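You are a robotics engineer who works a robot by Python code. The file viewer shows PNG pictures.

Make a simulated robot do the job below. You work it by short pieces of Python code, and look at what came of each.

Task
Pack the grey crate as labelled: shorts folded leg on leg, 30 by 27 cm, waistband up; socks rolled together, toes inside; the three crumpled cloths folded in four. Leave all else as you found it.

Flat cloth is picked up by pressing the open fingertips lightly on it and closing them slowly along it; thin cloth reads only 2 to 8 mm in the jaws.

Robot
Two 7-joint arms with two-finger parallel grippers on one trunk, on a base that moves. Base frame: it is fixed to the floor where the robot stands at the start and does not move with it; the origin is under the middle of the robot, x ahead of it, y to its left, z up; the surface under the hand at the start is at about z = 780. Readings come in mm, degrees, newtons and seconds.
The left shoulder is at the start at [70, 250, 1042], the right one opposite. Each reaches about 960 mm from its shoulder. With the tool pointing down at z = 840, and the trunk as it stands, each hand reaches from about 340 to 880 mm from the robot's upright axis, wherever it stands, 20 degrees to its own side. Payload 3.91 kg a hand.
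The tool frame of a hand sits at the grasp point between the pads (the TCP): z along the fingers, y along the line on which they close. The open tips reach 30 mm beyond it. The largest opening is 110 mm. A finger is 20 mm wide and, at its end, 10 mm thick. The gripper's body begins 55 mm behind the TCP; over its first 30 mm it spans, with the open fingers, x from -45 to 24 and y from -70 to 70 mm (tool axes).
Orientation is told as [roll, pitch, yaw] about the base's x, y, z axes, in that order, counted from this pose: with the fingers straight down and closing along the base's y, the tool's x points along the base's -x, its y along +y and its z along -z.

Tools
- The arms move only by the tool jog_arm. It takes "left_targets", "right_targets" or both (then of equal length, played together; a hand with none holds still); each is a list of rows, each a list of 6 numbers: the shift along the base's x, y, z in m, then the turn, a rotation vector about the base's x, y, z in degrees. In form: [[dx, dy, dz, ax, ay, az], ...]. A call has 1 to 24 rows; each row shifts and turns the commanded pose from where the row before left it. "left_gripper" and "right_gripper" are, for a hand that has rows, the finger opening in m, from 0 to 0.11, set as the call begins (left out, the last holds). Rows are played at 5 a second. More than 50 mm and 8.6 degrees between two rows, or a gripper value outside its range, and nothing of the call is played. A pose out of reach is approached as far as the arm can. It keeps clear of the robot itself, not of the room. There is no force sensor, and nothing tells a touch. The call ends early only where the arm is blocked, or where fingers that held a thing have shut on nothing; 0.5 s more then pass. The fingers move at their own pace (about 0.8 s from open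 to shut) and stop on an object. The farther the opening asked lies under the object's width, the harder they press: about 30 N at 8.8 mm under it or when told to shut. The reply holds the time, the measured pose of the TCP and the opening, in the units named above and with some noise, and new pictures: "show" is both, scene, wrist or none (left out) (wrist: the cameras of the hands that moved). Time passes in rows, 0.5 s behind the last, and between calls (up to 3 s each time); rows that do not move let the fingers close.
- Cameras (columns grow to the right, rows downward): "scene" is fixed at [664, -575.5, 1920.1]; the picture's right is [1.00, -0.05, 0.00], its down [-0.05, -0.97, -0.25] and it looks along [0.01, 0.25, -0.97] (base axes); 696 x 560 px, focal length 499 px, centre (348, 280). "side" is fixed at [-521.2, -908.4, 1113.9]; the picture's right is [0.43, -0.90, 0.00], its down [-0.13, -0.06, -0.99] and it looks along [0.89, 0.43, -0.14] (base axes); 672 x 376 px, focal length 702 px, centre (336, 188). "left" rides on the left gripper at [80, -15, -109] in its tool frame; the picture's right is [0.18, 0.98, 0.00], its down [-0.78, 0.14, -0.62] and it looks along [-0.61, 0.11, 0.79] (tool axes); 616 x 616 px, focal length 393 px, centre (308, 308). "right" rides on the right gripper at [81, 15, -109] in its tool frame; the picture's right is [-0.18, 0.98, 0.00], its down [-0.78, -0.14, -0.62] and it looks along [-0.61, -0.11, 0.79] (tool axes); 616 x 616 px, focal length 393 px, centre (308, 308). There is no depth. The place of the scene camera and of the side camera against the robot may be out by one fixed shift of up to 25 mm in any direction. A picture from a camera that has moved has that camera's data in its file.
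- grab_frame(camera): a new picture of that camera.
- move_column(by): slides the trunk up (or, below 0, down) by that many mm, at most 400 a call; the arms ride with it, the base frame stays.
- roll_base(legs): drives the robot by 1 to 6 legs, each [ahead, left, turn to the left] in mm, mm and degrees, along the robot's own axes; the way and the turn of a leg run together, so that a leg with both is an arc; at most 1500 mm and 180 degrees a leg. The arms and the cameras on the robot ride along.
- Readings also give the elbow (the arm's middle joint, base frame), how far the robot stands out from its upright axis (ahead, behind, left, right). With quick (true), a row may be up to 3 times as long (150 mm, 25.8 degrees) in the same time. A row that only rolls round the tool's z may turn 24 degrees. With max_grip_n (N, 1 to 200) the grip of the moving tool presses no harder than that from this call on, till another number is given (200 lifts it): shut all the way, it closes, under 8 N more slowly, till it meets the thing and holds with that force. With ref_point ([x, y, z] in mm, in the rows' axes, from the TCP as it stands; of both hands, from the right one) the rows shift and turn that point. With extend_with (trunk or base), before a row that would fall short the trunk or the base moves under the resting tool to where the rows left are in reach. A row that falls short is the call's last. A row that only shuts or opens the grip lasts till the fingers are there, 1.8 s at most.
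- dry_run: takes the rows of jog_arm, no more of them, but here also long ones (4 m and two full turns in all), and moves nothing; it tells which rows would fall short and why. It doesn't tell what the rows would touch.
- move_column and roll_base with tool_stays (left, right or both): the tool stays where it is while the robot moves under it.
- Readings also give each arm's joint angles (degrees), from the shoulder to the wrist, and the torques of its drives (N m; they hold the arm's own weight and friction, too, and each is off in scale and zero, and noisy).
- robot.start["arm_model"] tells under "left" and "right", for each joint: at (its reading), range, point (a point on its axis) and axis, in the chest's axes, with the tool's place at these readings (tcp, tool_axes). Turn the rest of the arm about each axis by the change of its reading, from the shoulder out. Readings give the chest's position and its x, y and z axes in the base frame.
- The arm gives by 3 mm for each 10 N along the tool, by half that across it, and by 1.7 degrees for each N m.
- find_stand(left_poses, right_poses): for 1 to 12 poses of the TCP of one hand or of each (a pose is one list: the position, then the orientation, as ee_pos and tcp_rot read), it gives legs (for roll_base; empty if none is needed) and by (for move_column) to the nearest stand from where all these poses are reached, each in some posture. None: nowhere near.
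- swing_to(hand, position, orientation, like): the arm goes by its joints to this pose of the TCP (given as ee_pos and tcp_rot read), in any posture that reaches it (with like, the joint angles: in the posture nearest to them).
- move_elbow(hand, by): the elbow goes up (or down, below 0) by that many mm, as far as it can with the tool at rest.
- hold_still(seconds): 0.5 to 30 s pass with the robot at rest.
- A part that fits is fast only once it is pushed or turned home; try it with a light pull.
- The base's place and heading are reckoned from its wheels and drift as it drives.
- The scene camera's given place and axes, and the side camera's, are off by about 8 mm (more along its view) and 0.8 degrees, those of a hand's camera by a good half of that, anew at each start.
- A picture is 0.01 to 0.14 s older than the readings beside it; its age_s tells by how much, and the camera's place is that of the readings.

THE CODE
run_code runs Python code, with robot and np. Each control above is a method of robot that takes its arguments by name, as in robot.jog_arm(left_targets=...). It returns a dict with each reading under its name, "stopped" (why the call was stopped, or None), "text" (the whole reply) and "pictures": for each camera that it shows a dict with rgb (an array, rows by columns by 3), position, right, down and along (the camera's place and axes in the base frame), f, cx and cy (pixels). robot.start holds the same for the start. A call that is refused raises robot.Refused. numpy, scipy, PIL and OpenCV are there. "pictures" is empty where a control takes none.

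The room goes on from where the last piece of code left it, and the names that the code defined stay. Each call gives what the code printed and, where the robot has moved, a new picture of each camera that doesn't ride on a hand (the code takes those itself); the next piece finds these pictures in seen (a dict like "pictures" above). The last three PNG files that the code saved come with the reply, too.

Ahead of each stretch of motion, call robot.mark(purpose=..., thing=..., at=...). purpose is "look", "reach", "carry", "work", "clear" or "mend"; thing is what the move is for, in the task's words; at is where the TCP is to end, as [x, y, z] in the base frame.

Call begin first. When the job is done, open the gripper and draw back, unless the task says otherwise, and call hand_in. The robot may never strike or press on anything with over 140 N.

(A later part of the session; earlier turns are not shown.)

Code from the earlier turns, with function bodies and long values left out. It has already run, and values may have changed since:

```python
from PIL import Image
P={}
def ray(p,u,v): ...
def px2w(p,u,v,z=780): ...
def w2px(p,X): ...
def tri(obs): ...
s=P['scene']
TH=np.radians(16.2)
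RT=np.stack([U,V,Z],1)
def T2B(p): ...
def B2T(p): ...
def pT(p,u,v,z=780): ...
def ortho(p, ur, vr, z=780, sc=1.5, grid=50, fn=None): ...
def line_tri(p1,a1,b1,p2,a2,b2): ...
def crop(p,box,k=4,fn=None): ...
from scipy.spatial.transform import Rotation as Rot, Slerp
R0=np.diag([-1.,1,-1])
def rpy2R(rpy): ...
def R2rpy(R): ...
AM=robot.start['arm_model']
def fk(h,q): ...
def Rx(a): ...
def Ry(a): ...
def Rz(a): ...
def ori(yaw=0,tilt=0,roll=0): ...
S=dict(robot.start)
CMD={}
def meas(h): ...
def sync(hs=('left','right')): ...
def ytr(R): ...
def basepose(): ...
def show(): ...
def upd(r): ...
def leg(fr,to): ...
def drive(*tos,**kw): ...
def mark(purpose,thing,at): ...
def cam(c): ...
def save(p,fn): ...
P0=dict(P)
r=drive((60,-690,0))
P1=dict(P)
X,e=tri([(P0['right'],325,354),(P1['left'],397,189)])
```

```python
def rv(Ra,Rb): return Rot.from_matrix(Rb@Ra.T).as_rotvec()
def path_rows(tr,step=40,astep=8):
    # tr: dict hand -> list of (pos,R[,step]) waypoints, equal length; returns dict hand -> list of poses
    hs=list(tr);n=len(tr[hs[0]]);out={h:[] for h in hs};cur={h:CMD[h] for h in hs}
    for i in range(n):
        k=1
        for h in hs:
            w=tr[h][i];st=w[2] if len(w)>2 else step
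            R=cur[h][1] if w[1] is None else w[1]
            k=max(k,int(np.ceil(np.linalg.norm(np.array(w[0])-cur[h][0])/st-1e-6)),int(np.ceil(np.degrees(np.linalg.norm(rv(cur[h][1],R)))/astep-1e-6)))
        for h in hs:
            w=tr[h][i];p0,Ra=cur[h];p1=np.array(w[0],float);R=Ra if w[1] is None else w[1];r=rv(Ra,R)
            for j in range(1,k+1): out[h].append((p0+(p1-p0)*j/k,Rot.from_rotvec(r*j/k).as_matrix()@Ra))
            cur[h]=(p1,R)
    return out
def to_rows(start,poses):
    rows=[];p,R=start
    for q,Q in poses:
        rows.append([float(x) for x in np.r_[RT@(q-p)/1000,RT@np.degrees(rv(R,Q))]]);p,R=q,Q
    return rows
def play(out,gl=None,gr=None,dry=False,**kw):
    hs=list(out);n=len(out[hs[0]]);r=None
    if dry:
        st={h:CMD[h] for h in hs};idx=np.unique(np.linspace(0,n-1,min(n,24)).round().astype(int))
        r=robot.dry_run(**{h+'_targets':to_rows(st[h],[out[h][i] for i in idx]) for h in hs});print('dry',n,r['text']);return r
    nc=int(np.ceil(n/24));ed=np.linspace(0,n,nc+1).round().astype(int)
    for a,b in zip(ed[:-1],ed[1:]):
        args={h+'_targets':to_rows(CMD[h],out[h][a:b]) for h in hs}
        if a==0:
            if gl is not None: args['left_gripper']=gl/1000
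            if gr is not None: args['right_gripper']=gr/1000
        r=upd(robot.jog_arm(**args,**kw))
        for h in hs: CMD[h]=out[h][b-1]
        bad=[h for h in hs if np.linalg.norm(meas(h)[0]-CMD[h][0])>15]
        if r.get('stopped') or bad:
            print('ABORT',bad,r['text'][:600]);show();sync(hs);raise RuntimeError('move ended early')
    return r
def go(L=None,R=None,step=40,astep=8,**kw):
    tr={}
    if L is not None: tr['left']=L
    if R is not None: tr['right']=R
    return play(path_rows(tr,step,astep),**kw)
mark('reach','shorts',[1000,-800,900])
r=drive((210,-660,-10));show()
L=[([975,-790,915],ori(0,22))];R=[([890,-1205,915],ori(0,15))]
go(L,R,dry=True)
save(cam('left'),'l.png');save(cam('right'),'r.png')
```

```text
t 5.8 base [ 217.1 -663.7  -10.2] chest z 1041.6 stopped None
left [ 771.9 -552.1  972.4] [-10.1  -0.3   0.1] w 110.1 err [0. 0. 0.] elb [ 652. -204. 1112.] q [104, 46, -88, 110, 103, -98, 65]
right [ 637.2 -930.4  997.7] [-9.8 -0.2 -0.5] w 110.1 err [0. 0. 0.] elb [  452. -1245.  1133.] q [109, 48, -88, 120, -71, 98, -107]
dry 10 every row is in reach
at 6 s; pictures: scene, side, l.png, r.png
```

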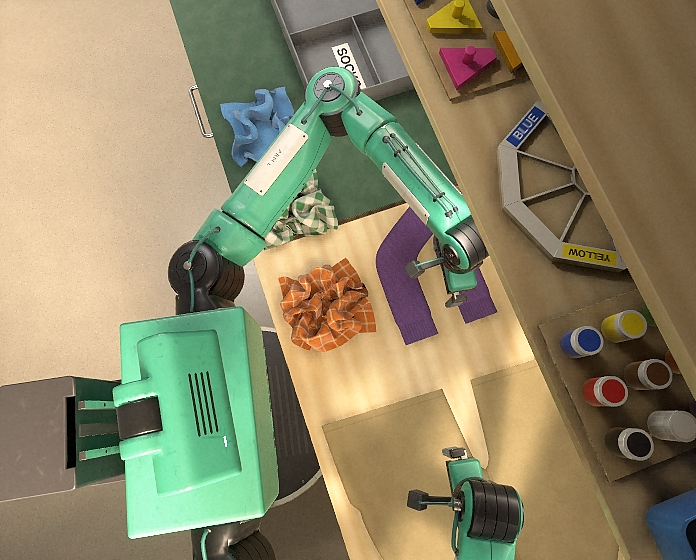

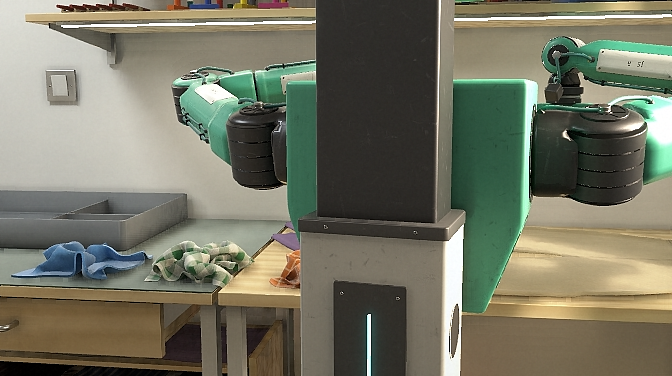

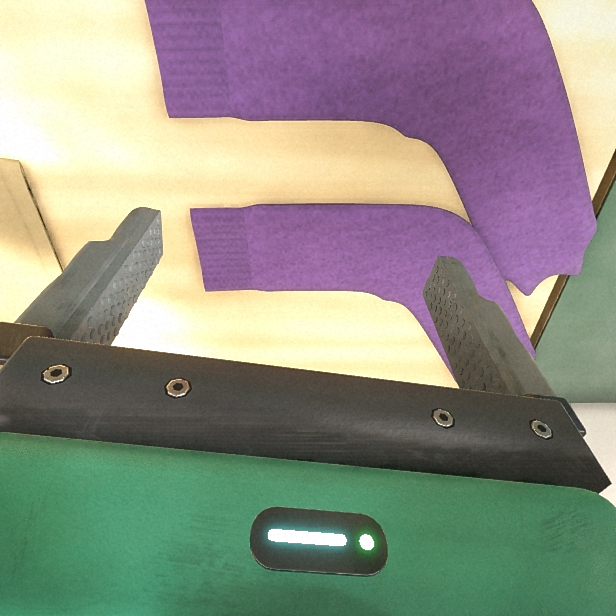

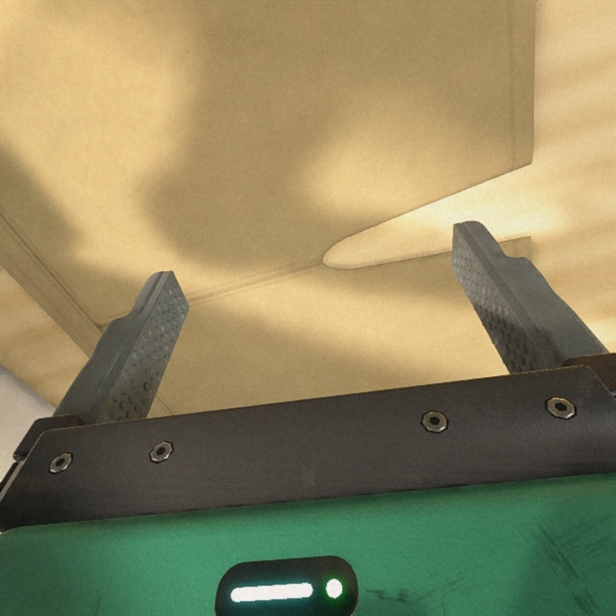

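```python
P2=dict(P);P2['scene']=seen['scene']
mark('reach','shorts',[975,-790,915])
go(L,R,gl=50,gr=50);show()
save(cam('left'),'l.png');save(cam('right'),'r.png')
a=ortho(P['left'],(800,1200),(-1000,-600),sc=1.5);b=ortho(P['right'],(750,1150),(-1450,-1050),sc=1.5)
def hcat(ims,fn):
    I=Image.new('RGB',(sum(i.width for i in ims),max(i.height for i in ims)));x=0
    for i in ims: I.paste(i,(x,0));x+=i.width
    I.save(fn)
hcat([a,b],'o1.png')
```

```text
t 8.9 base [ 217.1 -663.7  -10.2] chest z 1042.6 stopped None
left [ 973.8 -790.4  915.7] [ 0.1 22.  -0.2] w 49.9 err [-1.2 -0.4  0.7] elb [ 722. -461. 1094.] q [98, 8, -95, 63, 78, -80, 67]
right [  888.6 -1205.9   914.6] [-0.2 15.1 -0. ] w 49.9 err [-1.4 -0.9 -0.4] elb [  468. -1247.  1071.] q [96, 48, -91, 68, -90, 80, -170]
at 9 s; pictures: scene, side, l.png, r.png, o1.png
```

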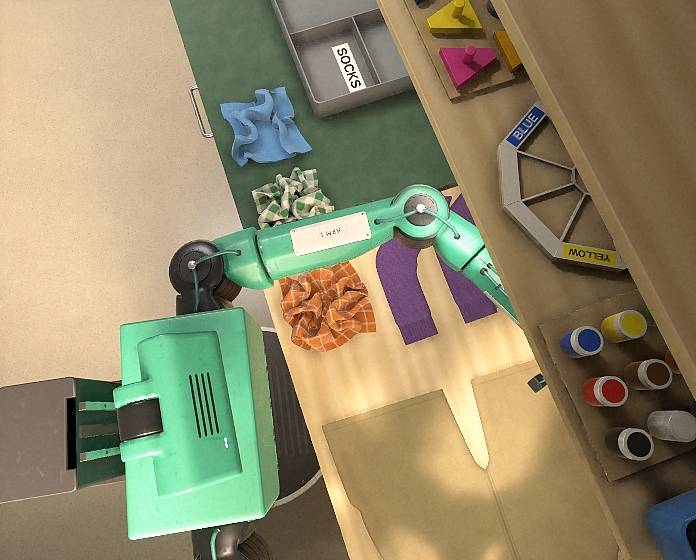

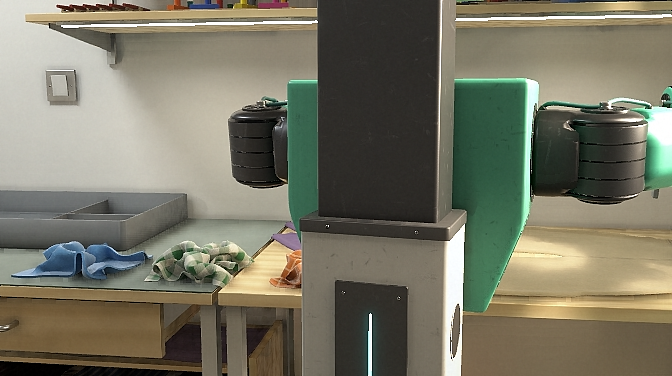

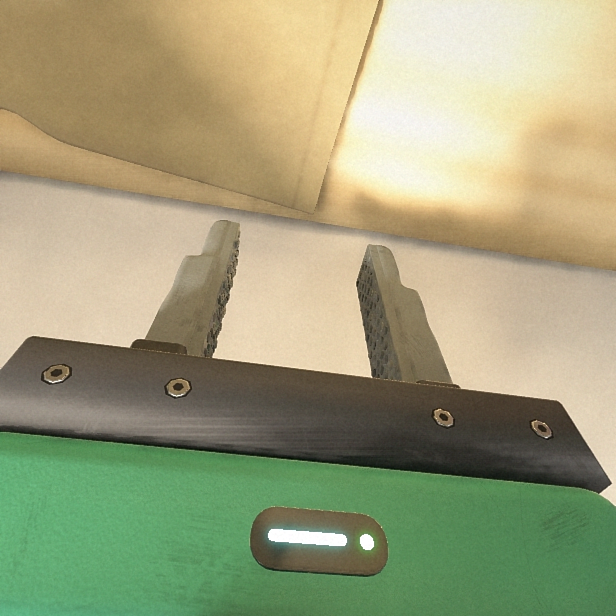

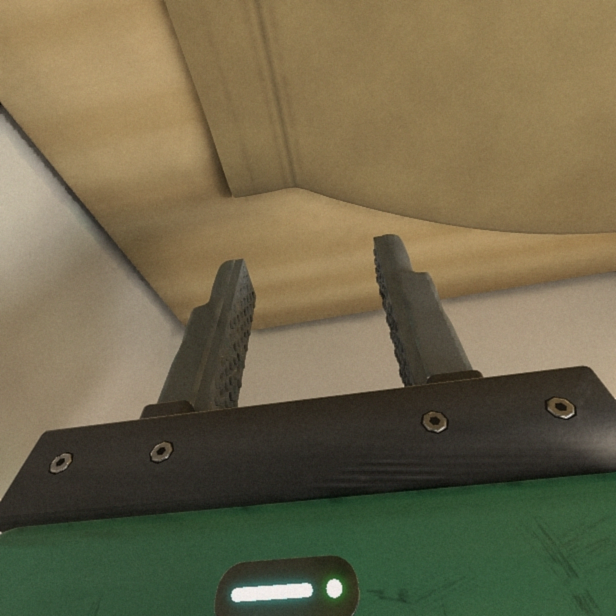

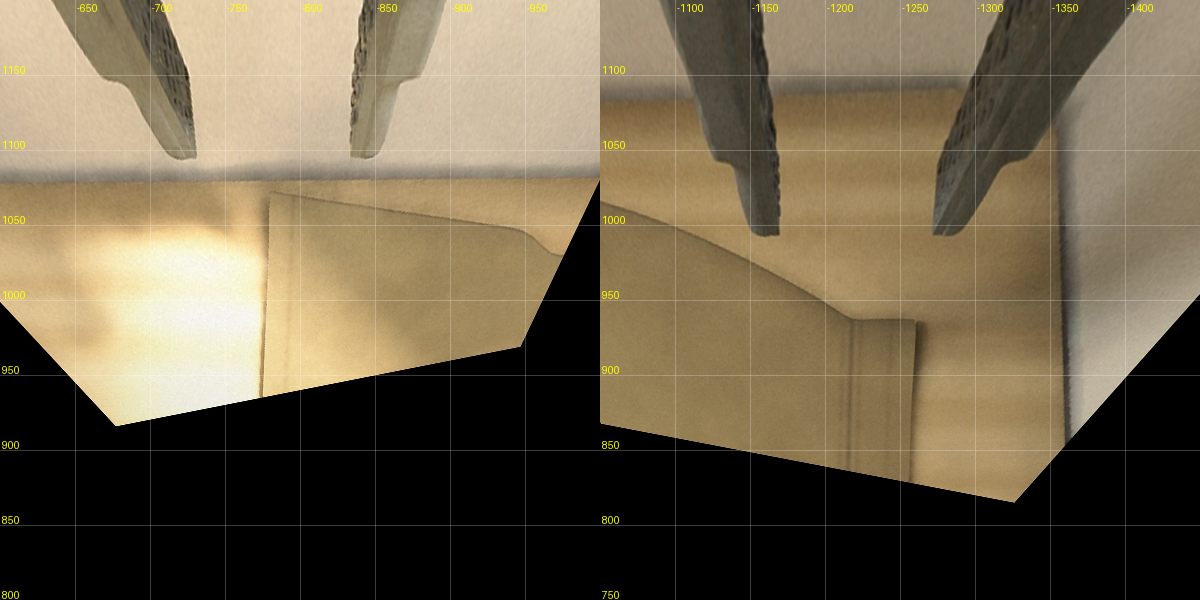

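```python
P3=dict(P)
for n,o in dict(innerfar=[(P2['left'],20,160),(P2['right'],531,237)],innerfar2=[(P1['right'],442,359),(P2['right'],531,237)],innernear=[(P1['right'],447,313),(P2['right'],533,162)],crotch=[(P1['right'],277,353),(P2['right'],323,262)],
   cuffnear=[(P1['left'],88,211),(P1['right'],571,260)],cuff2=[(P2['left'],168,117),(P1['right'],562,319)]).items():
    X,e=tri(o);print(n,B2T(X),e)
for z in (780,785):
  print(z,'hem far',pT(P3['left'],316,212,z),'waist far',pT(P3['right'],232,197,z),pT(P3['right'],296,187,z))
  print('crotch',pT(P1['right'],277,353,z),pT(P2['right'],323,262,z),pT(s,486,469,z))
  print('inner near',pT(P1['right'],447,313,z),pT(P2['right'],533,162,z),pT(s,442,389,z))
  print('inner far',pT(P1['right'],442,359,z),pT(P2['right'],531,237,z),pT(P2['left'],20,160,z),pT(s,472,380,z))
  print('near hem',pT(s,323,425,z))
  print('orange',pT(P1['left'],397,189,z),pT(P1['left'],149,155,z),pT(s,346,258,z),pT(s,376,331,z))
for h in('left','right'):print(S[h+'_joint torques'])
```

```text
innerfar [ 787.6 -769.9  778.3] [array([-0.9,  4.4]), array([ 0.4, -3.8])]
innerfar2 [ 790.8 -769.8  780.4] [array([-1.1, -0.5]), array([1.6, 0.2])]
innernear [ 717.9 -768.3  784.3] [array([-1.6, -0.6]), array([2.3, 0.1])]
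crotch [ 752.6 -959.   777.6] [array([-0.8, -0.1]), array([ 1. , -0.1])]
cuffnear [ 675.  -649.7  777. ] [array([-0.7,  3. ]), array([ 0.1, -2.6])]
cuff2 [ 751.2 -646.8  783.2] [array([ 1.8, -3.3]), array([-1.4,  2. ])]
780 hem far [1069.9 -777.7  780. ] waist far [  936.7 -1260.6   780. ] [  937.9 -1217.3   780. ]
crotch [ 750.7 -957.3  780. ] [ 751.  -959.5  780. ] [ 716.6 -952.1  780. ]
inner near [ 722.6 -765.4  780. ] [ 719.2 -768.2  780. ] [ 690.1 -764.8  780. ]
inner far [ 792.2 -768.4  780. ] [ 790.3 -770.9  780. ] [ 783.8 -766.6  780. ] [ 761.1 -768.6  780. ]
near hem [ 414.5 -750.6  780. ]
orange [ 608.4 -405.1  780. ] [ 616.2 -595.4  780. ] [ 587.9 -405.2  780. ] [ 595.5 -593.7  780. ]
785 hem far [1064.8 -778.3  785. ] waist far [  933.2 -1259.1   785. ] [  934.4 -1216.7   785. ]
crotch [ 746.  -955.9  785. ] [ 748.1 -958.6  785. ] [ 715.5 -951.1  785. ]
inner near [ 718.3 -766.9  785. ] [ 716.7 -770.3  785. ] [ 689.2 -764.7  785. ]
inner far [ 786.9 -769.9  785. ] [ 786.8 -772.9  785. ] [ 782.2 -763.   785. ] [ 759.8 -768.5  785. ]
near hem [ 414.8 -750.5  785. ]
orange [ 606.7 -406.6  785. ] [ 614.4 -593.7  785. ] [ 587.4 -406.7  785. ] [ 595.  -594.3  785. ]
[29.7, 0.86, 8.83, -1.92, -0.19, 0.28, 0.1]
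[24.15, -1.58, 9.28, -0.73, -0.1, -0.23, 0.21]
at 9 s; pictures: none, as the robot has not moved
```

```python
def tipTCP(u,v,z,yaw=0,tilt=0):
    # TCP for the lowest fingertip edge to be at (u,v,z)
    R=ori(yaw,tilt);e=R[:,2]*30+R[:,0]*10*np.clip(tilt/8,-1,1)
    return np.array([u,v,z])-e,R
def force(h,t0,t1=None,q=None):
    q=S[h+'_joint angles'] if q is None else q;t1=S[h+'_joint torques'] if t1 is None else t1
    p,R,pts,ax=fk(h,q);J=np.cross(ax,p-pts)/1000
    F=np.linalg.lstsq(J[:4],-(np.array(t1)-np.array(t0))[:4],rcond=None)[0]
    return B2T(np.array(S['chest axes']).T@F)
def torq(n=5):
    T={'left':[],'right':[]}
    for i in range(n):
        r=robot.grab_frame(camera='side')
        if 'left_joint torques' not in r: return {h:np.array(S[h+'_joint torques']) for h in T}
        for h in T:T[h].append(r[h+'_joint torques'])
    return {h:np.mean(T[h],0) for h in T}
L=[tipTCP(1048,-812,815,0,25),tipTCP(1050,-812,790,0,25)+(15,)];R=[tipTCP(920,-1225,815,-10,12),tipTCP(920,-1225,790,-10,12)+(15,)]
go(L,R,dry=True)
mark('reach','shorts',L[-1][0])
go(L,R);show()
print(robot.grab_frame(camera='side').keys())
T0=torq();print(T0)
save(cam('left'),'l.png');save(cam('right'),'r.png')
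```

```text
dry 5 every row is in reach
t 11.1 base [ 217.1 -663.7  -10.2] chest z 1042.6 stopped None
left [1045.2 -811.6  822.5] [-0.2 24.9  0.3] w 49.9 err [-1.2  0.4  1.1] elb [ 711. -537. 1029.] q [88, -3, -96, 38, 73, -70, 55]
right [  921.5 -1225.9   821.7] [-10.1  11.9   0.2] w 49.9 err [-2.  -0.2  0.3] elb [  508. -1216.  1033.] q [88, 41, -92, 54, -92, 75, -167]
dict_keys(['stopped', 'text', 'taken', 'pictures'])
{'left': array([31.8, -0.3,  6.2, -0.8, -0.1,  0.4, -0. ]), 'right': array([27.2, -0.1,  8.1, -0.2, -0. , -0.1,  0.2])}
at 11 s; pictures: scene, side, l.png, r.png
```

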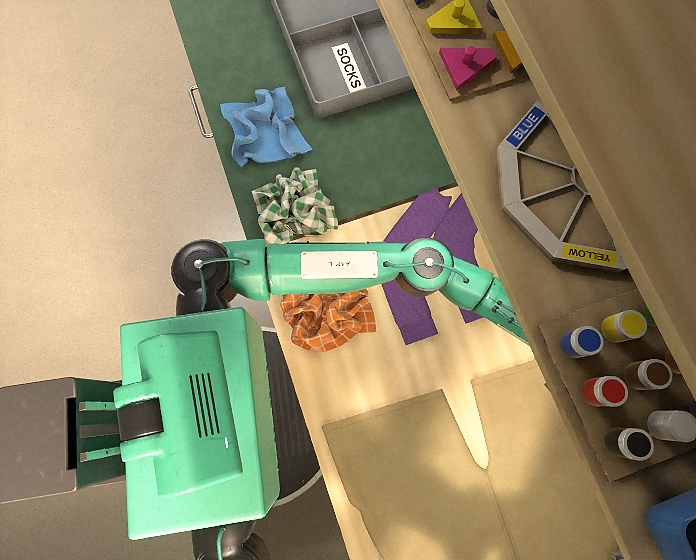

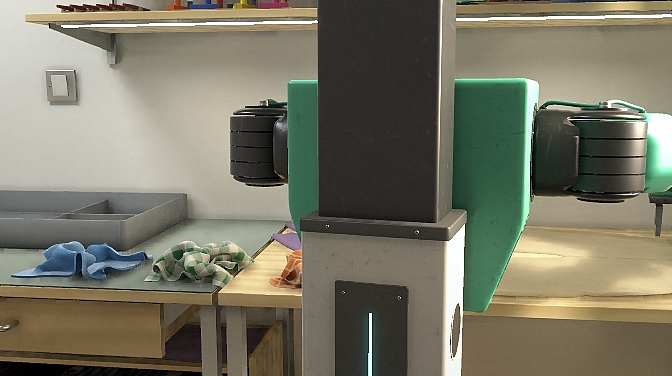

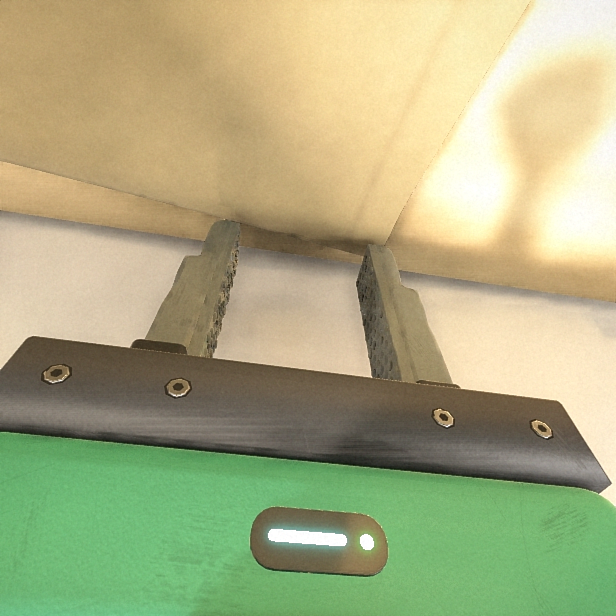

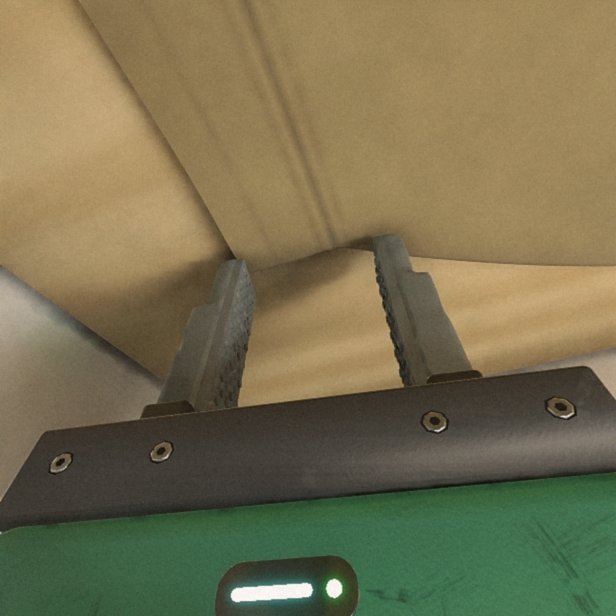

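```python
P4=dict(P)
X,e=tri([(P3['right'],296,187),(P4['right'],342,246)]);print(B2T(X),e)
# finger tip corners in tool frame (check)
for h,pts in (('left',[(240,223),(220,220),(368,245),(386,246)]),('right',[(243,259),(223,262),(374,238),(393,234)])):
    p,Rr=meas(h)
    for q in pts:
        d=Rr.T@B2T(ray(P[h],*q));o=Rr.T@(B2T(P[h]['position'])-p)
        print(h,q,o+d*(30-o[2])/d[2])
for z in (780,783,786):
    print(z,pT(P4['left'],450,126,z),pT(P3['left'],345,118,z),'| side',pT(P4['left'],150,201,z),pT(P3['left'],250,196,z))
L=[tipTCP(1046,-812,782,0,25)];R=[tipTCP(917,-1224,782,-10,12)]
go(L,R);show()
for h in T0:print(h,force(h,T0[h]),S[h+'_joint torques'])
```

```text
[  937.9 -1216.3   780.5] [array([1.6, 0.1]), array([-2.4,  0.2])]
left (240, 223) [ 10.1 -28.   30. ]
left (220, 220) [ 10.  -35.5  30. ]
left (368, 245) [ 9.7 22.7 30. ]
left (386, 246) [10.6 29.9 30. ]
right (243, 259) [  3.1 -27.5  30. ]
right (223, 262) [  3.1 -36.   30. ]
right (374, 238) [ 3.1 26.1 30. ]
right (393, 234) [ 3.5 33.6 30. ]
780 [1000.1 -778.   780. ] [ 993.1 -775.3  780. ] | side [1057.6 -877.3  780. ] [1065.5 -826.2  780. ]
783 [ 998.1 -779.3  783. ] [ 991.2 -775.7  783. ] | side [1054.  -875.8  783. ] [1062.5 -825.9  783. ]
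786 [ 996.  -780.7  786. ] [ 989.2 -776.1  786. ] | side [1050.3 -874.4  786. ] [1059.4 -825.6  786. ]
t 12.4 base [ 217.1 -663.7  -10.2] chest z 1041.7 stopped None
left [1040.7 -812.   814.8] [-0.1 24.9  0.3] w 49.9 err [-1.7  0.   1.4] elb [ 712. -533. 1028.] q [88, -3, -98, 39, 74, -69, 57]
right [  918.7 -1225.1   813.2] [-10.1  11.9   0.2] w 49.9 err [-1.8 -0.4 -0.2] elb [  505. -1217.  1031.] q [88, 41, -93, 54, -91, 74, -166]
left [ 5.5 -5.8 -2.7] [32.57, 1.58, 5.39, -1.04, -0.18, 0.3, 0.11]
right [-0.7  0.5  1.4] [26.16, 0.14, 8.2, -0.4, -0.11, -0.21, 0.23]
at 12 s; pictures: scene, side
```

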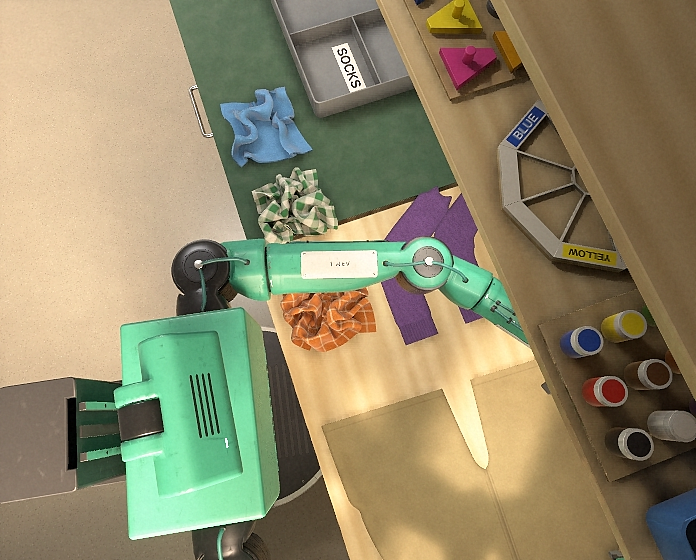

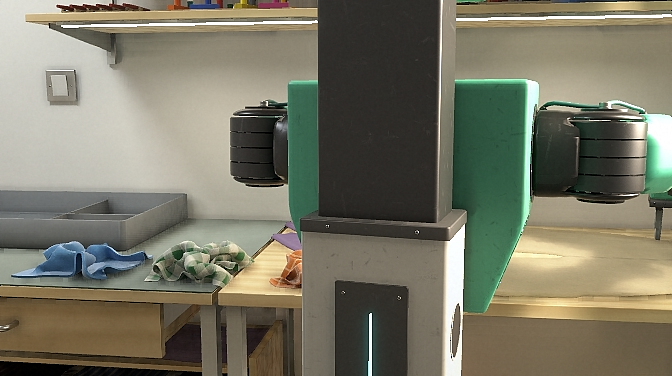

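```python
L=[tipTCP(1046,-812,778,0,25)];R=[tipTCP(917,-1224,778,-10,12)]
go(L,R);show()
for h in T0:print(h,force(h,T0[h]),S[h+'_joint torques'])
def both(fn='w.png',box=(100,60,516,400),k=1.5):
    ims=[]
    for h in('left','right'):
        I=Image.fromarray(cam(h)['rgb']).crop(box).rotate(180);ims.append(I.resize((int(I.width*k),int(I.height*k)),Image.LANCZOS))
    hcat(ims,fn)
both()
```

```text
t 13.1 base [ 217.1 -663.7  -10.2] chest z 1041.8 stopped None
left [1040.3 -811.6  812.2] [-0.1 25.   0.3] w 49.9 err [-2.1  0.4  2.8] elb [ 713. -533. 1027.] q [88, -3, -98, 39, 74, -69, 57]
right [  918.4 -1224.4   810.9] [-10.1  12.    0.1] w 49.9 err [-2.1  0.2  1.5] elb [  506. -1217.  1030.] q [88, 41, -93, 55, -91, 74, -166]
left [-9.4  4.5  4.1] [30.92, 0.19, 6.07, -1.96, -0.13, 0.15, 0.08]
right [-0.5  0.6  4.1] [24.39, 0.18, 6.95, -0.41, -0.07, 0.19, 0.27]
at 13 s; pictures: scene, side, w.png
```

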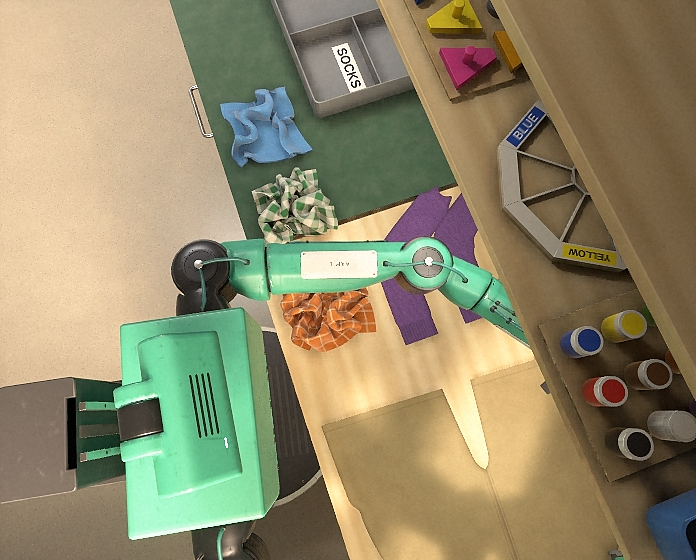

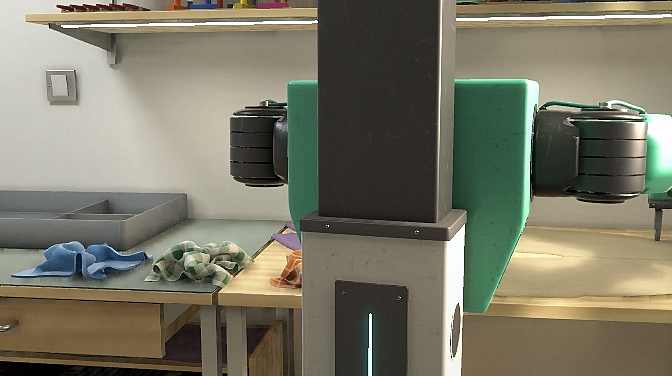

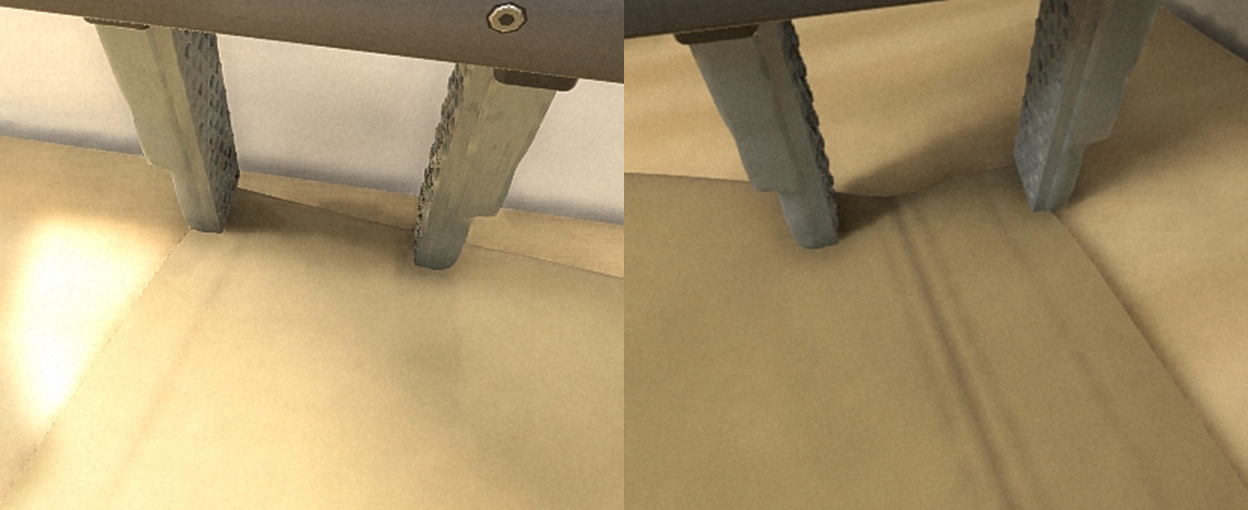

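```python
def rel(h,d,R=None): return (CMD[h][0]+np.array(d,float),CMD[h][1] if R is None else R)
mark('reach','shorts',CMD['left'][0]+[0,-20,0])
go([rel('left',[0,-7,0])],[rel('right',[1,7,0])],gl=34,gr=34)
go([rel('left',[0,-7,0])],[rel('right',[1,7,0])],gl=18,gr=18);show()
both()
```

```text
t 14.7 base [ 217.1 -663.7  -10.2] chest z 1041.6 stopped None
left [1040.  -825.5  811.9] [-0.  25.2  0.1] w 17.3 err [-2.4  0.5  2.5] elb [ 707. -551. 1024.] q [88, -5, -97, 36, 74, -69, 56]
right [  920.6 -1210.6   811. ] [-10.   12.   -0.1] w 17.9 err [-1.9  0.   1.6] elb [  508. -1215.  1031.] q [88, 41, -94, 56, -92, 74, -164]
at 15 s; pictures: scene, side, w.png
```

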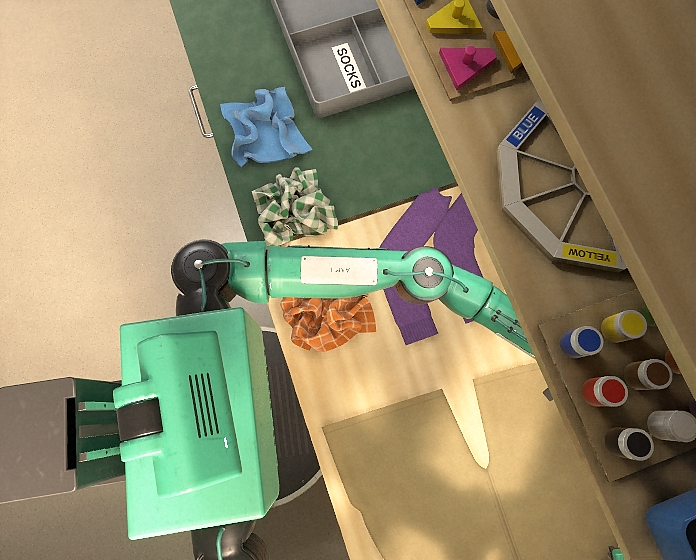

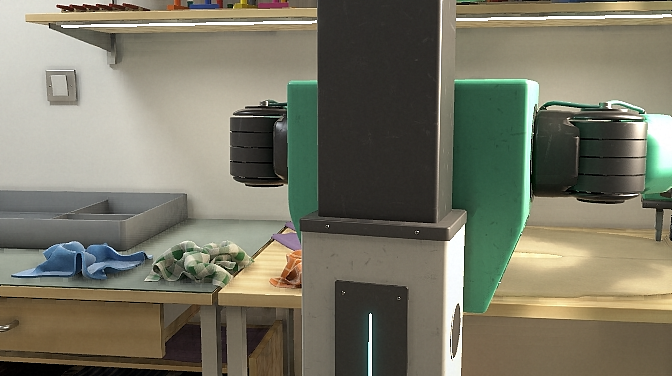

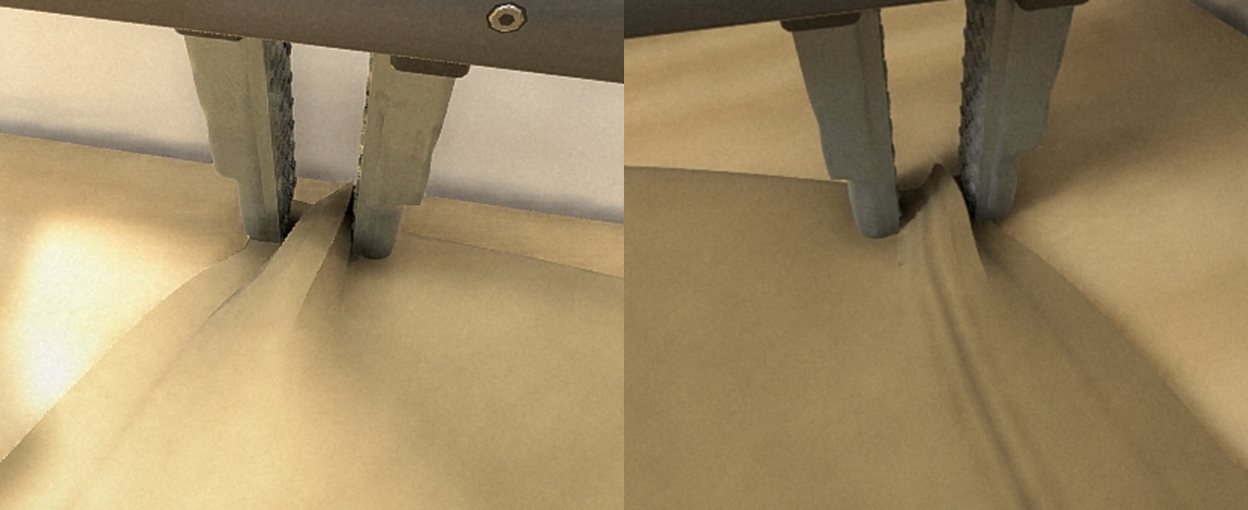

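```python
go([rel('left',[0,-6,0])],[rel('right',[1,6,0])],gl=0,gr=0);show()
mark('work','shorts',[915,-828,965])
L=[tipTCP(1030,-831,820,0,25)+(25,),tipTCP(985,-830,885,0,25),tipTCP(915,-828,940,0,25)]
R=[tipTCP(908,-1203,805,-10,12)+(25,),tipTCP(885,-1202,845,-8,14),tipTCP(848,-1200,880,-6,16)]
go(L,R,step=30);show();both(box=(0,0,616,420),k=1)
```

```text
t 15.6 base [ 217.1 -663.7  -10.2] chest z 1041.6 stopped None
left [1040.6 -831.5  811.8] [ 0.2 25.  -0.1] w 3.8 err [-1.8  0.5  2.4] elb [ 703. -562. 1022.] q [88, -7, -97, 33, 74, -69, 55]
right [  921.9 -1204.    812.4] [-10.   12.2   0. ] w 5.3 err [-1.6  0.6  3. ] elb [  509. -1214.  1031.] q [88, 40, -94, 56, -92, 74, -163]
STOPPED: stopped in row 8 (right hand): the arm was blocked; the commanded pose is now the measured one
ABORT ['left', 'right'] clock: 17.7
left_ee_pos: [1146.8, -530.1, 939.2]
left_tcp_rot: [-0.2, -25.0, 16.5]
left_grip_width: 3.8
left_joint angles: [99.7, 3.9, -94.9, 63.2, 76.9, -81.6, 70.9]
left_joint torques: [30.12, 2.73, 9.12, -1.13, -0.49, 0.06, 0.13]
left_elbow: [824.9, -269.1, 1107.9]
right_ee_pos: [1171.8, -909.7, 888.9]
right_tcp_rot: [0.1, -14.8, 9.1]
right_grip_width: 5.0
right_joint angles: [94.4, 50.4, -91.8, 73.5, -93.0, 78.0, -159.5]
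right_joint torques: [24.63, 0.93, 9.84, -0.33, -0.23, -0.11, 0.28]
right_elbow: [785.9, -1080.1, 1061.9]
left joints allow a turn about the tool's z of: [240.0, -100.0]
r
t 17.7 base [ 217.1 -663.6  -10.2] chest z 1041.3 stopped stopped in row 8 (right hand): the arm was blocked; the commanded pose is now the measured one
left [ 953.4 -829.   939.2] [ 0.3 25.  -0.2] w 3.8 err [ 42.   -1.  -32.2] elb [ 717. -489. 1108.] q [100, 4, -95, 63, 77, -82, 71]
right [  871.5 -1200.5   888.9] [-7.1 14.8  0.1] w 5.0 err [ 22.1  -0.4 -22.7] elb [  453. -1256.  1062.] q [94, 50, -92, 74, -93, 78, -160]
Traceback (most recent call last):
  File "code15", line 6, in <module>
    go(L,R,step=30);show();both(box=(0,0,616,420),k=1)
    ~~^^^^^^^^^^^^^
  File "code8", line 43, in go
    return play(path_rows(tr,step,astep),**kw)
  File "code8", line 37, in play
    print('ABORT',bad,r['text'][:600]);show();sync(hs);raise RuntimeError('move ended early')
                                                       ^^^^^^^^^^^^^^^^^^^^^^^^^^^^^^^^^^^^^^
RuntimeError: move ended early
at 18 s; pictures: scene, side
```

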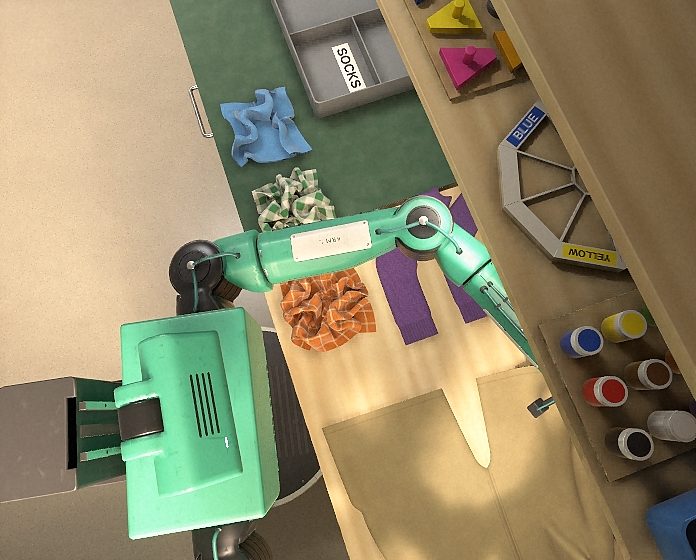

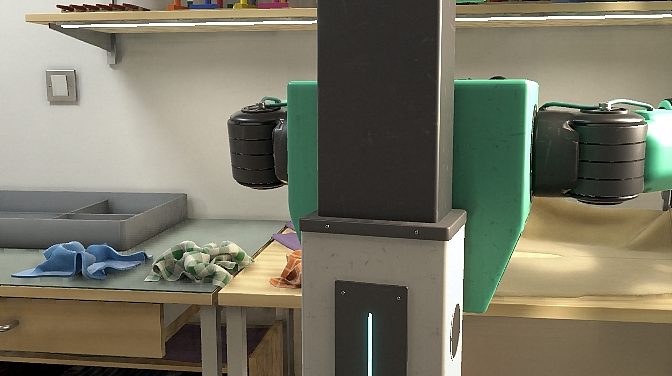

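```python
print(S['text'])
both(box=(0,0,616,420),k=1)
for n,p,q in (('P3',P3['right'],(2,106)),('P3',P3['right'],(165,305)),('P4',P4['right'],(2,266)),('P4',P4['right'],(155,385)),('P2',P2['right'],(2,368))): print(n,pT(p,*q))
```

```text
clock: 17.7
left_ee_pos: [1146.8, -530.1, 939.2]
left_tcp_rot: [-0.2, -25.0, 16.5]
left_grip_width: 3.8
left_joint angles: [99.7, 3.9, -94.9, 63.2, 76.9, -81.6, 70.9]
left_joint torques: [30.12, 2.73, 9.12, -1.13, -0.49, 0.06, 0.13]
left_elbow: [824.9, -269.1, 1107.9]
right_ee_pos: [1171.8, -909.7, 888.9]
right_tcp_rot: [0.1, -14.8, 9.1]
right_grip_width: 5.0
right_joint angles: [94.4, 50.4, -91.8, 73.5, -93.0, 78.0, -159.5]
right_joint torques: [24.63, 0.93, 9.84, -0.33, -0.23, -0.11, 0.28]
right_elbow: [785.9, -1080.1, 1061.9]
left joints allow a turn about the tool's z of: [240.0, -100.0]
right joints allow a turn about the tool's z of: [330.0, -10.0]
trunk travel left (down, up): [-477.0, 463.0]
robot x, y, heading: [393.6, -576.7, 6.0]
stands out: [780.0, 290.0, 330.0, 620.0]
chest position: [395.3, -574.7, 1041.3]
chest axes: [[0.9942, 0.1072, -0.0052], [-0.1072, 0.9942, 0.001], [0.0052, -0.0005, 1.0]]
stopped in row 8 (right hand): the arm was blocked; the commanded pose is now the measured one
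P3 [  855.6 -1360.3   780. ]
P3 [ 1035.  -1356.3   780. ]
P4 [  892.7 -1359.2   780. ]
P4 [ 1007.  -1363.6   780. ]
P2 [  760.9 -1373.    780. ]
at 19 s; pictures: w.png
```

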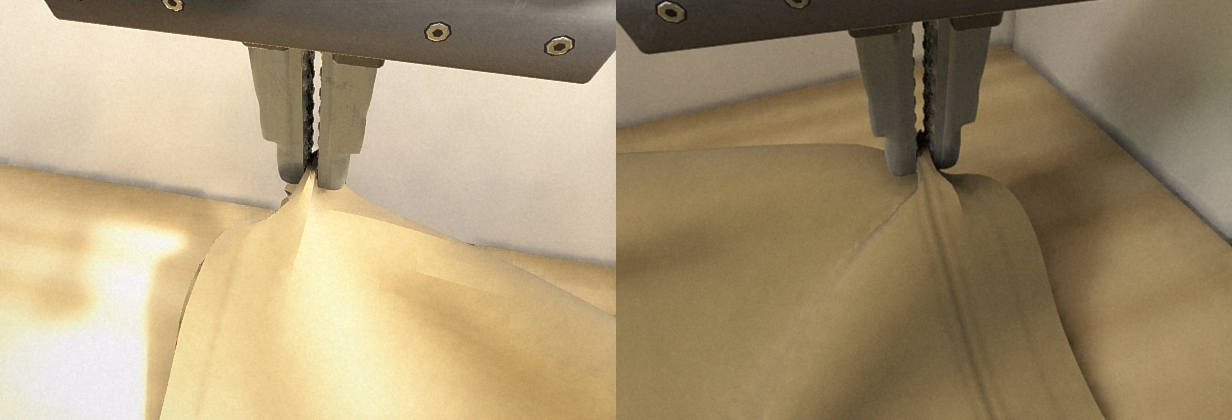

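```python
mark('mend','shorts',meas('right')[0])
r=drive((200,-575,-10),tool_stays='both');show()
mark('work','shorts',[650,-826,965])
L=[tipTCP(915,-826,940,0,25)];R=[tipTCP(848,-1198,880,-6,16)]
go(L,R,step=30);show()
b=basepose()
r=drive((b[0]-255,b[1]+8,b[2]));show();both(box=(0,0,616,420),k=1)
```

```text
t 21.3 base [ 201.6 -593.8   -9.9] chest z 1041.5 stopped None
left [ 953.3 -828.4  938.9] [ 0.5 25.2 -0.2] w 3.8 err [0. 0. 0.] elb [ 681. -505. 1099.] q [99, -9, -95, 44, 78, -80, 65]
right [  872.4 -1200.4   889.6] [-6.9 14.8  0.2] w 5.0 err [0. 0. 0.] elb [  449. -1185.  1059.] q [94, 49, -91, 61, -91, 78, -171]
t 22.8 base [ 201.6 -593.8   -9.9] chest z 1041.5 stopped None
left [ 911.4 -825.9  972.1] [ 0.  25.  -0.1] w 3.8 err [-0.   0.1  0.7] elb [ 686. -480. 1122.] q [102, -5, -93, 56, 78, -85, 71]
right [  848.8 -1198.    911.7] [-6.  16.1 -0.1] w 5.0 err [-0.6  0.2  0.1] elb [  423. -1202.  1065.] q [95, 54, -90, 68, -92, 79, -169]
t 25.4 base [ -56.8 -585.4   -9.9] chest z 1041.4 stopped None
left [ 652.7 -817.   971.2] [-0.1 25.  -0.1] w 3.8 err [0. 0. 0.] elb [ 428. -471. 1121.] q [102, -5, -93, 56, 78, -85, 71]
right [  589.4 -1188.6   911.9] [-6.1 16.1 -0.1] w 5.0 err [0. 0. 0.] elb [  163. -1192.  1066.] q [95, 54, -90, 68, -92, 79, -169]
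at 26 s; pictures: scene, side, w.png
```

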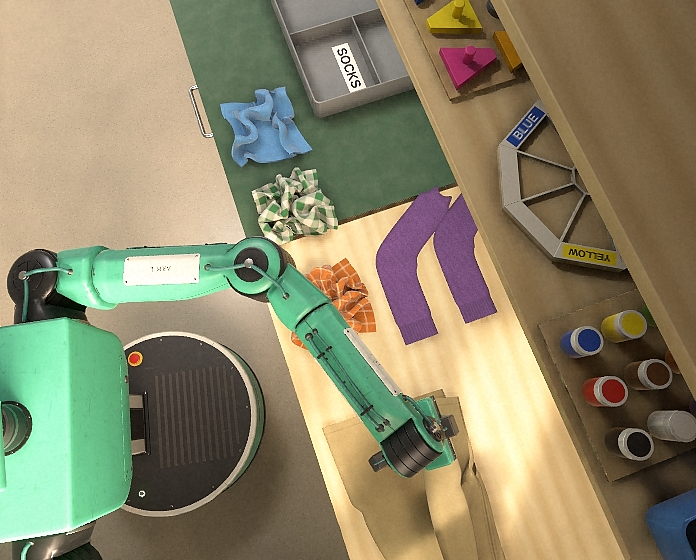

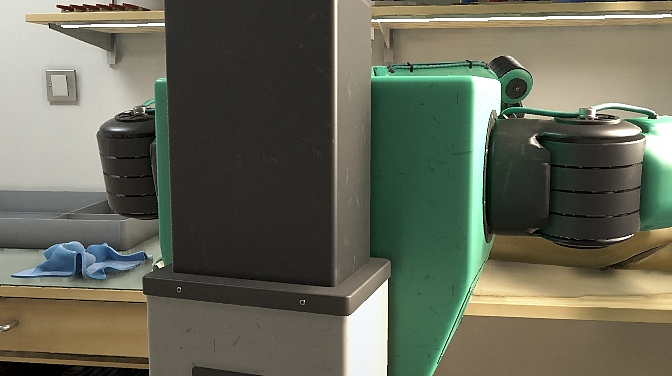

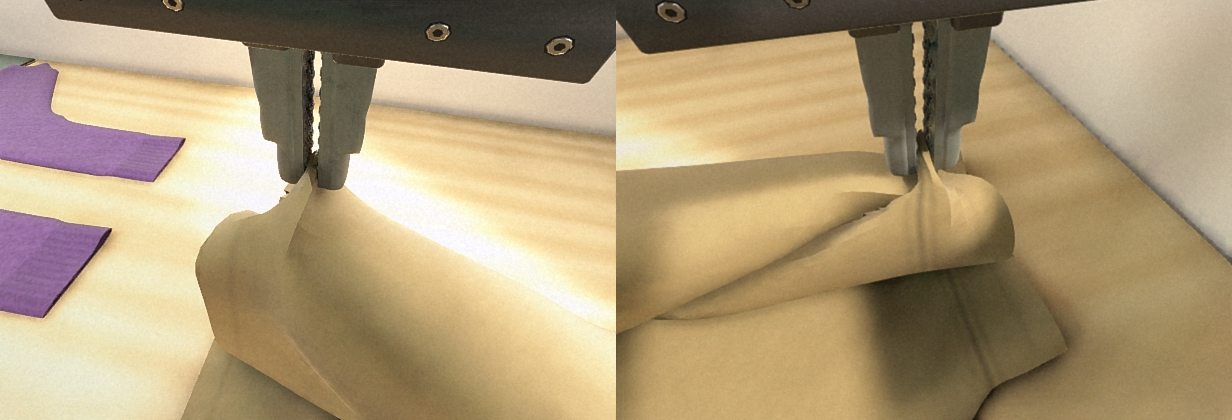

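```python
_cam0=cam
OFF={'left':np.array([0,2.7,0.]),'right':np.array([6.,0.7,0])}   # tool-frame shift of the hand cameras
def cam(c):
    p=dict(robot.grab_frame(camera=c)['pictures'][c])
    if c in OFF: p['position']=np.array(p['position'])+rpy2R(S[c+'_tcp_rot'])@OFF[c]
    if c=='scene': p['position']=np.array(p['position'])+T2B([21,-1,0])
    P[c]=p;return p
for c in('left','right','scene'):cam(c)
a=ortho(P['scene'],(380,900),(-1200,-600),sc=1.3);b=ortho(P['right'],(380,900),(-1400,-1000),sc=1.3)
hcat([a,b],'o1.png')
print('waist near',pT(P['right'],1232-1067,420-350),'notch',pT(P['right'],1232-993,420-388))
print('sock cuff',pT(P['left'],616-44,420-317),pT(P['left'],616-112,420-228),pT(P['scene'],406,345),pT(P['scene'],438,334))
print('wall',pT(P['right'],1232-1225,420-232),pT(P['right'],1232-1000,420-40))
```

```text
waist near [  545.2 -1244.7   780. ] notch [  540.9 -1203.1   780. ]
sock cuff [ 676.5 -645.7  780. ] [ 759.9 -641.   780. ] [ 670.2 -647.5  780. ] [ 748.6 -648.1  780. ]
wall [  576.3 -1375.1   780. ] [  872.2 -1360.2   780. ]
at 26 s; pictures: o1.png
```

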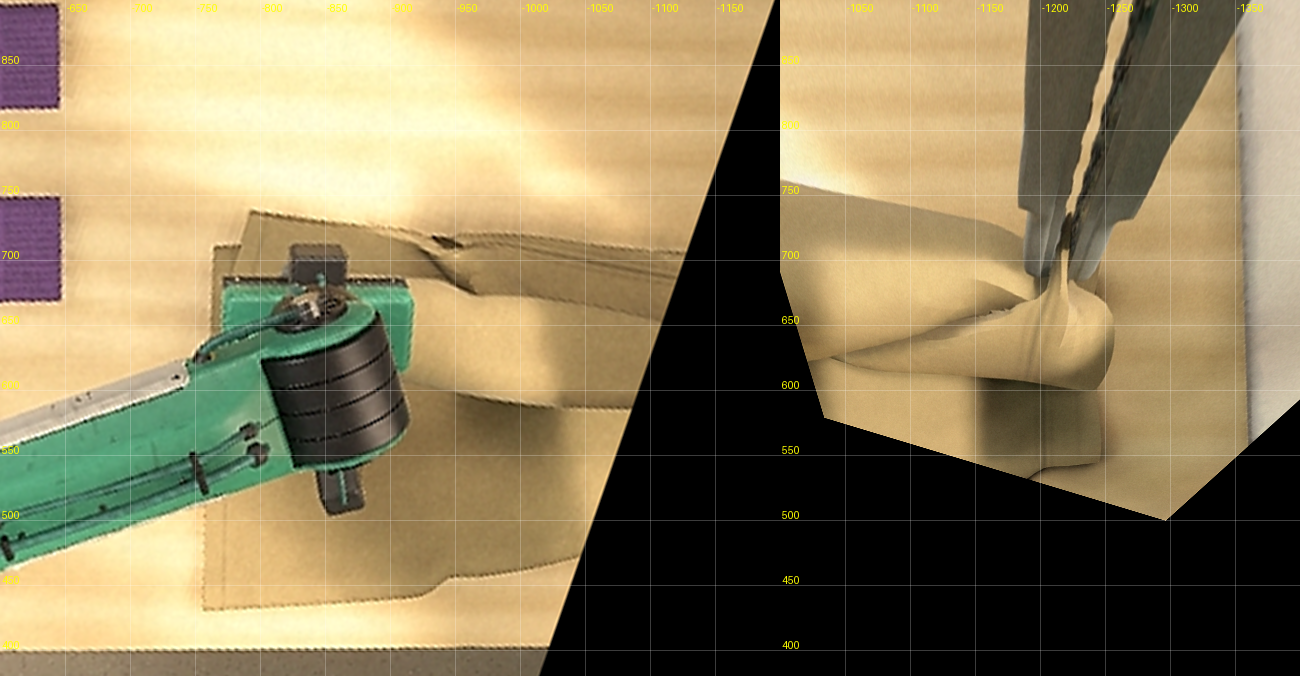

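```python
mark('work','shorts',[500,-806,900])
r=drive((-115,-535,-10),tool_stays='both');show()
L=[tipTCP(580,-812,915,0,42),tipTCP(510,-806,870,0,60)];R=[tipTCP(582,-1187,862,-12,36),tipTCP(570,-1184,840,-14,56)]
go(L,R,dry=True)
```

```text
t 26.8 base [ -73.2 -571.6   -9.7] chest z 1041.5 stopped None
left [ 652.8 -816.2  970.4] [-0.1 25.  -0.1] w 3.8 err [0. 0. 0.] elb [ 409. -479. 1117.] q [101, -8, -92, 50, 78, -84, 68]
right [  590.8 -1187.8   911.6] [-6.1 16.  -0.1] w 5.0 err [0. 0. 0.] elb [  164. -1172.  1065.] q [95, 51, -90, 63, -92, 79, -172]
dry 6 every row is in reach
at 27 s; pictures: scene, side
```

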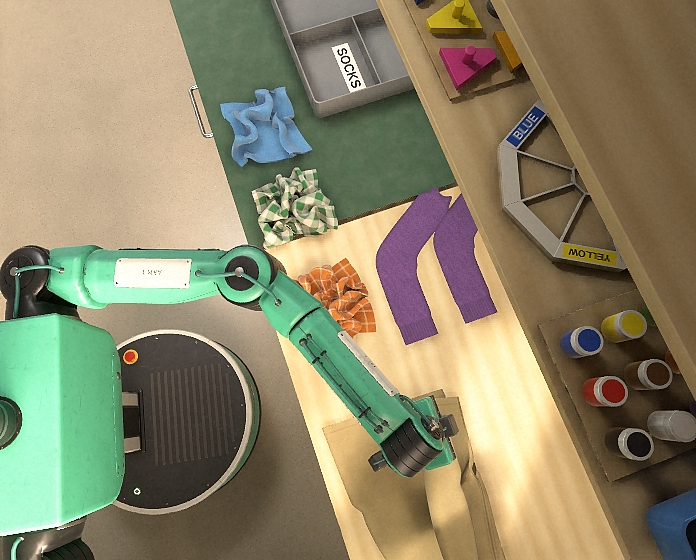

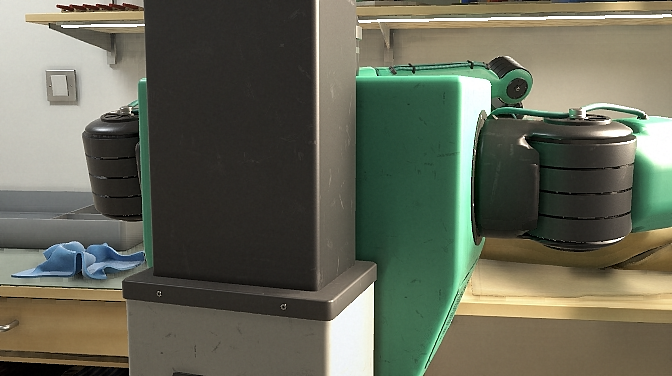

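```python
go(L,R,step=35);show();both(box=(0,0,616,420),k=1)
ortho(cam('scene'),(380,900),(-1200,-600),sc=1.3,fn='o1.png')
```

```text
t 29.8 base [ -73.2 -571.7   -9.7] chest z 1041.4 stopped None
left [ 488.7 -806.2  893.9] [-0.2 59.8  0.3] w 3.8 err [-0.3 -0.2  0.2] elb [ 410. -470. 1126.] q [103, -7, -110, 96, 46, -94, 118]
right [  550.5 -1179.3   864.7] [-14.2  55.9   0.3] w 5.0 err [-0.8  0.  -0.4] elb [   36. -1223.  1021.] q [82, 71, -90, 97, -135, 39, -127]
at 31 s; pictures: scene, side, w.png, o1.png
```

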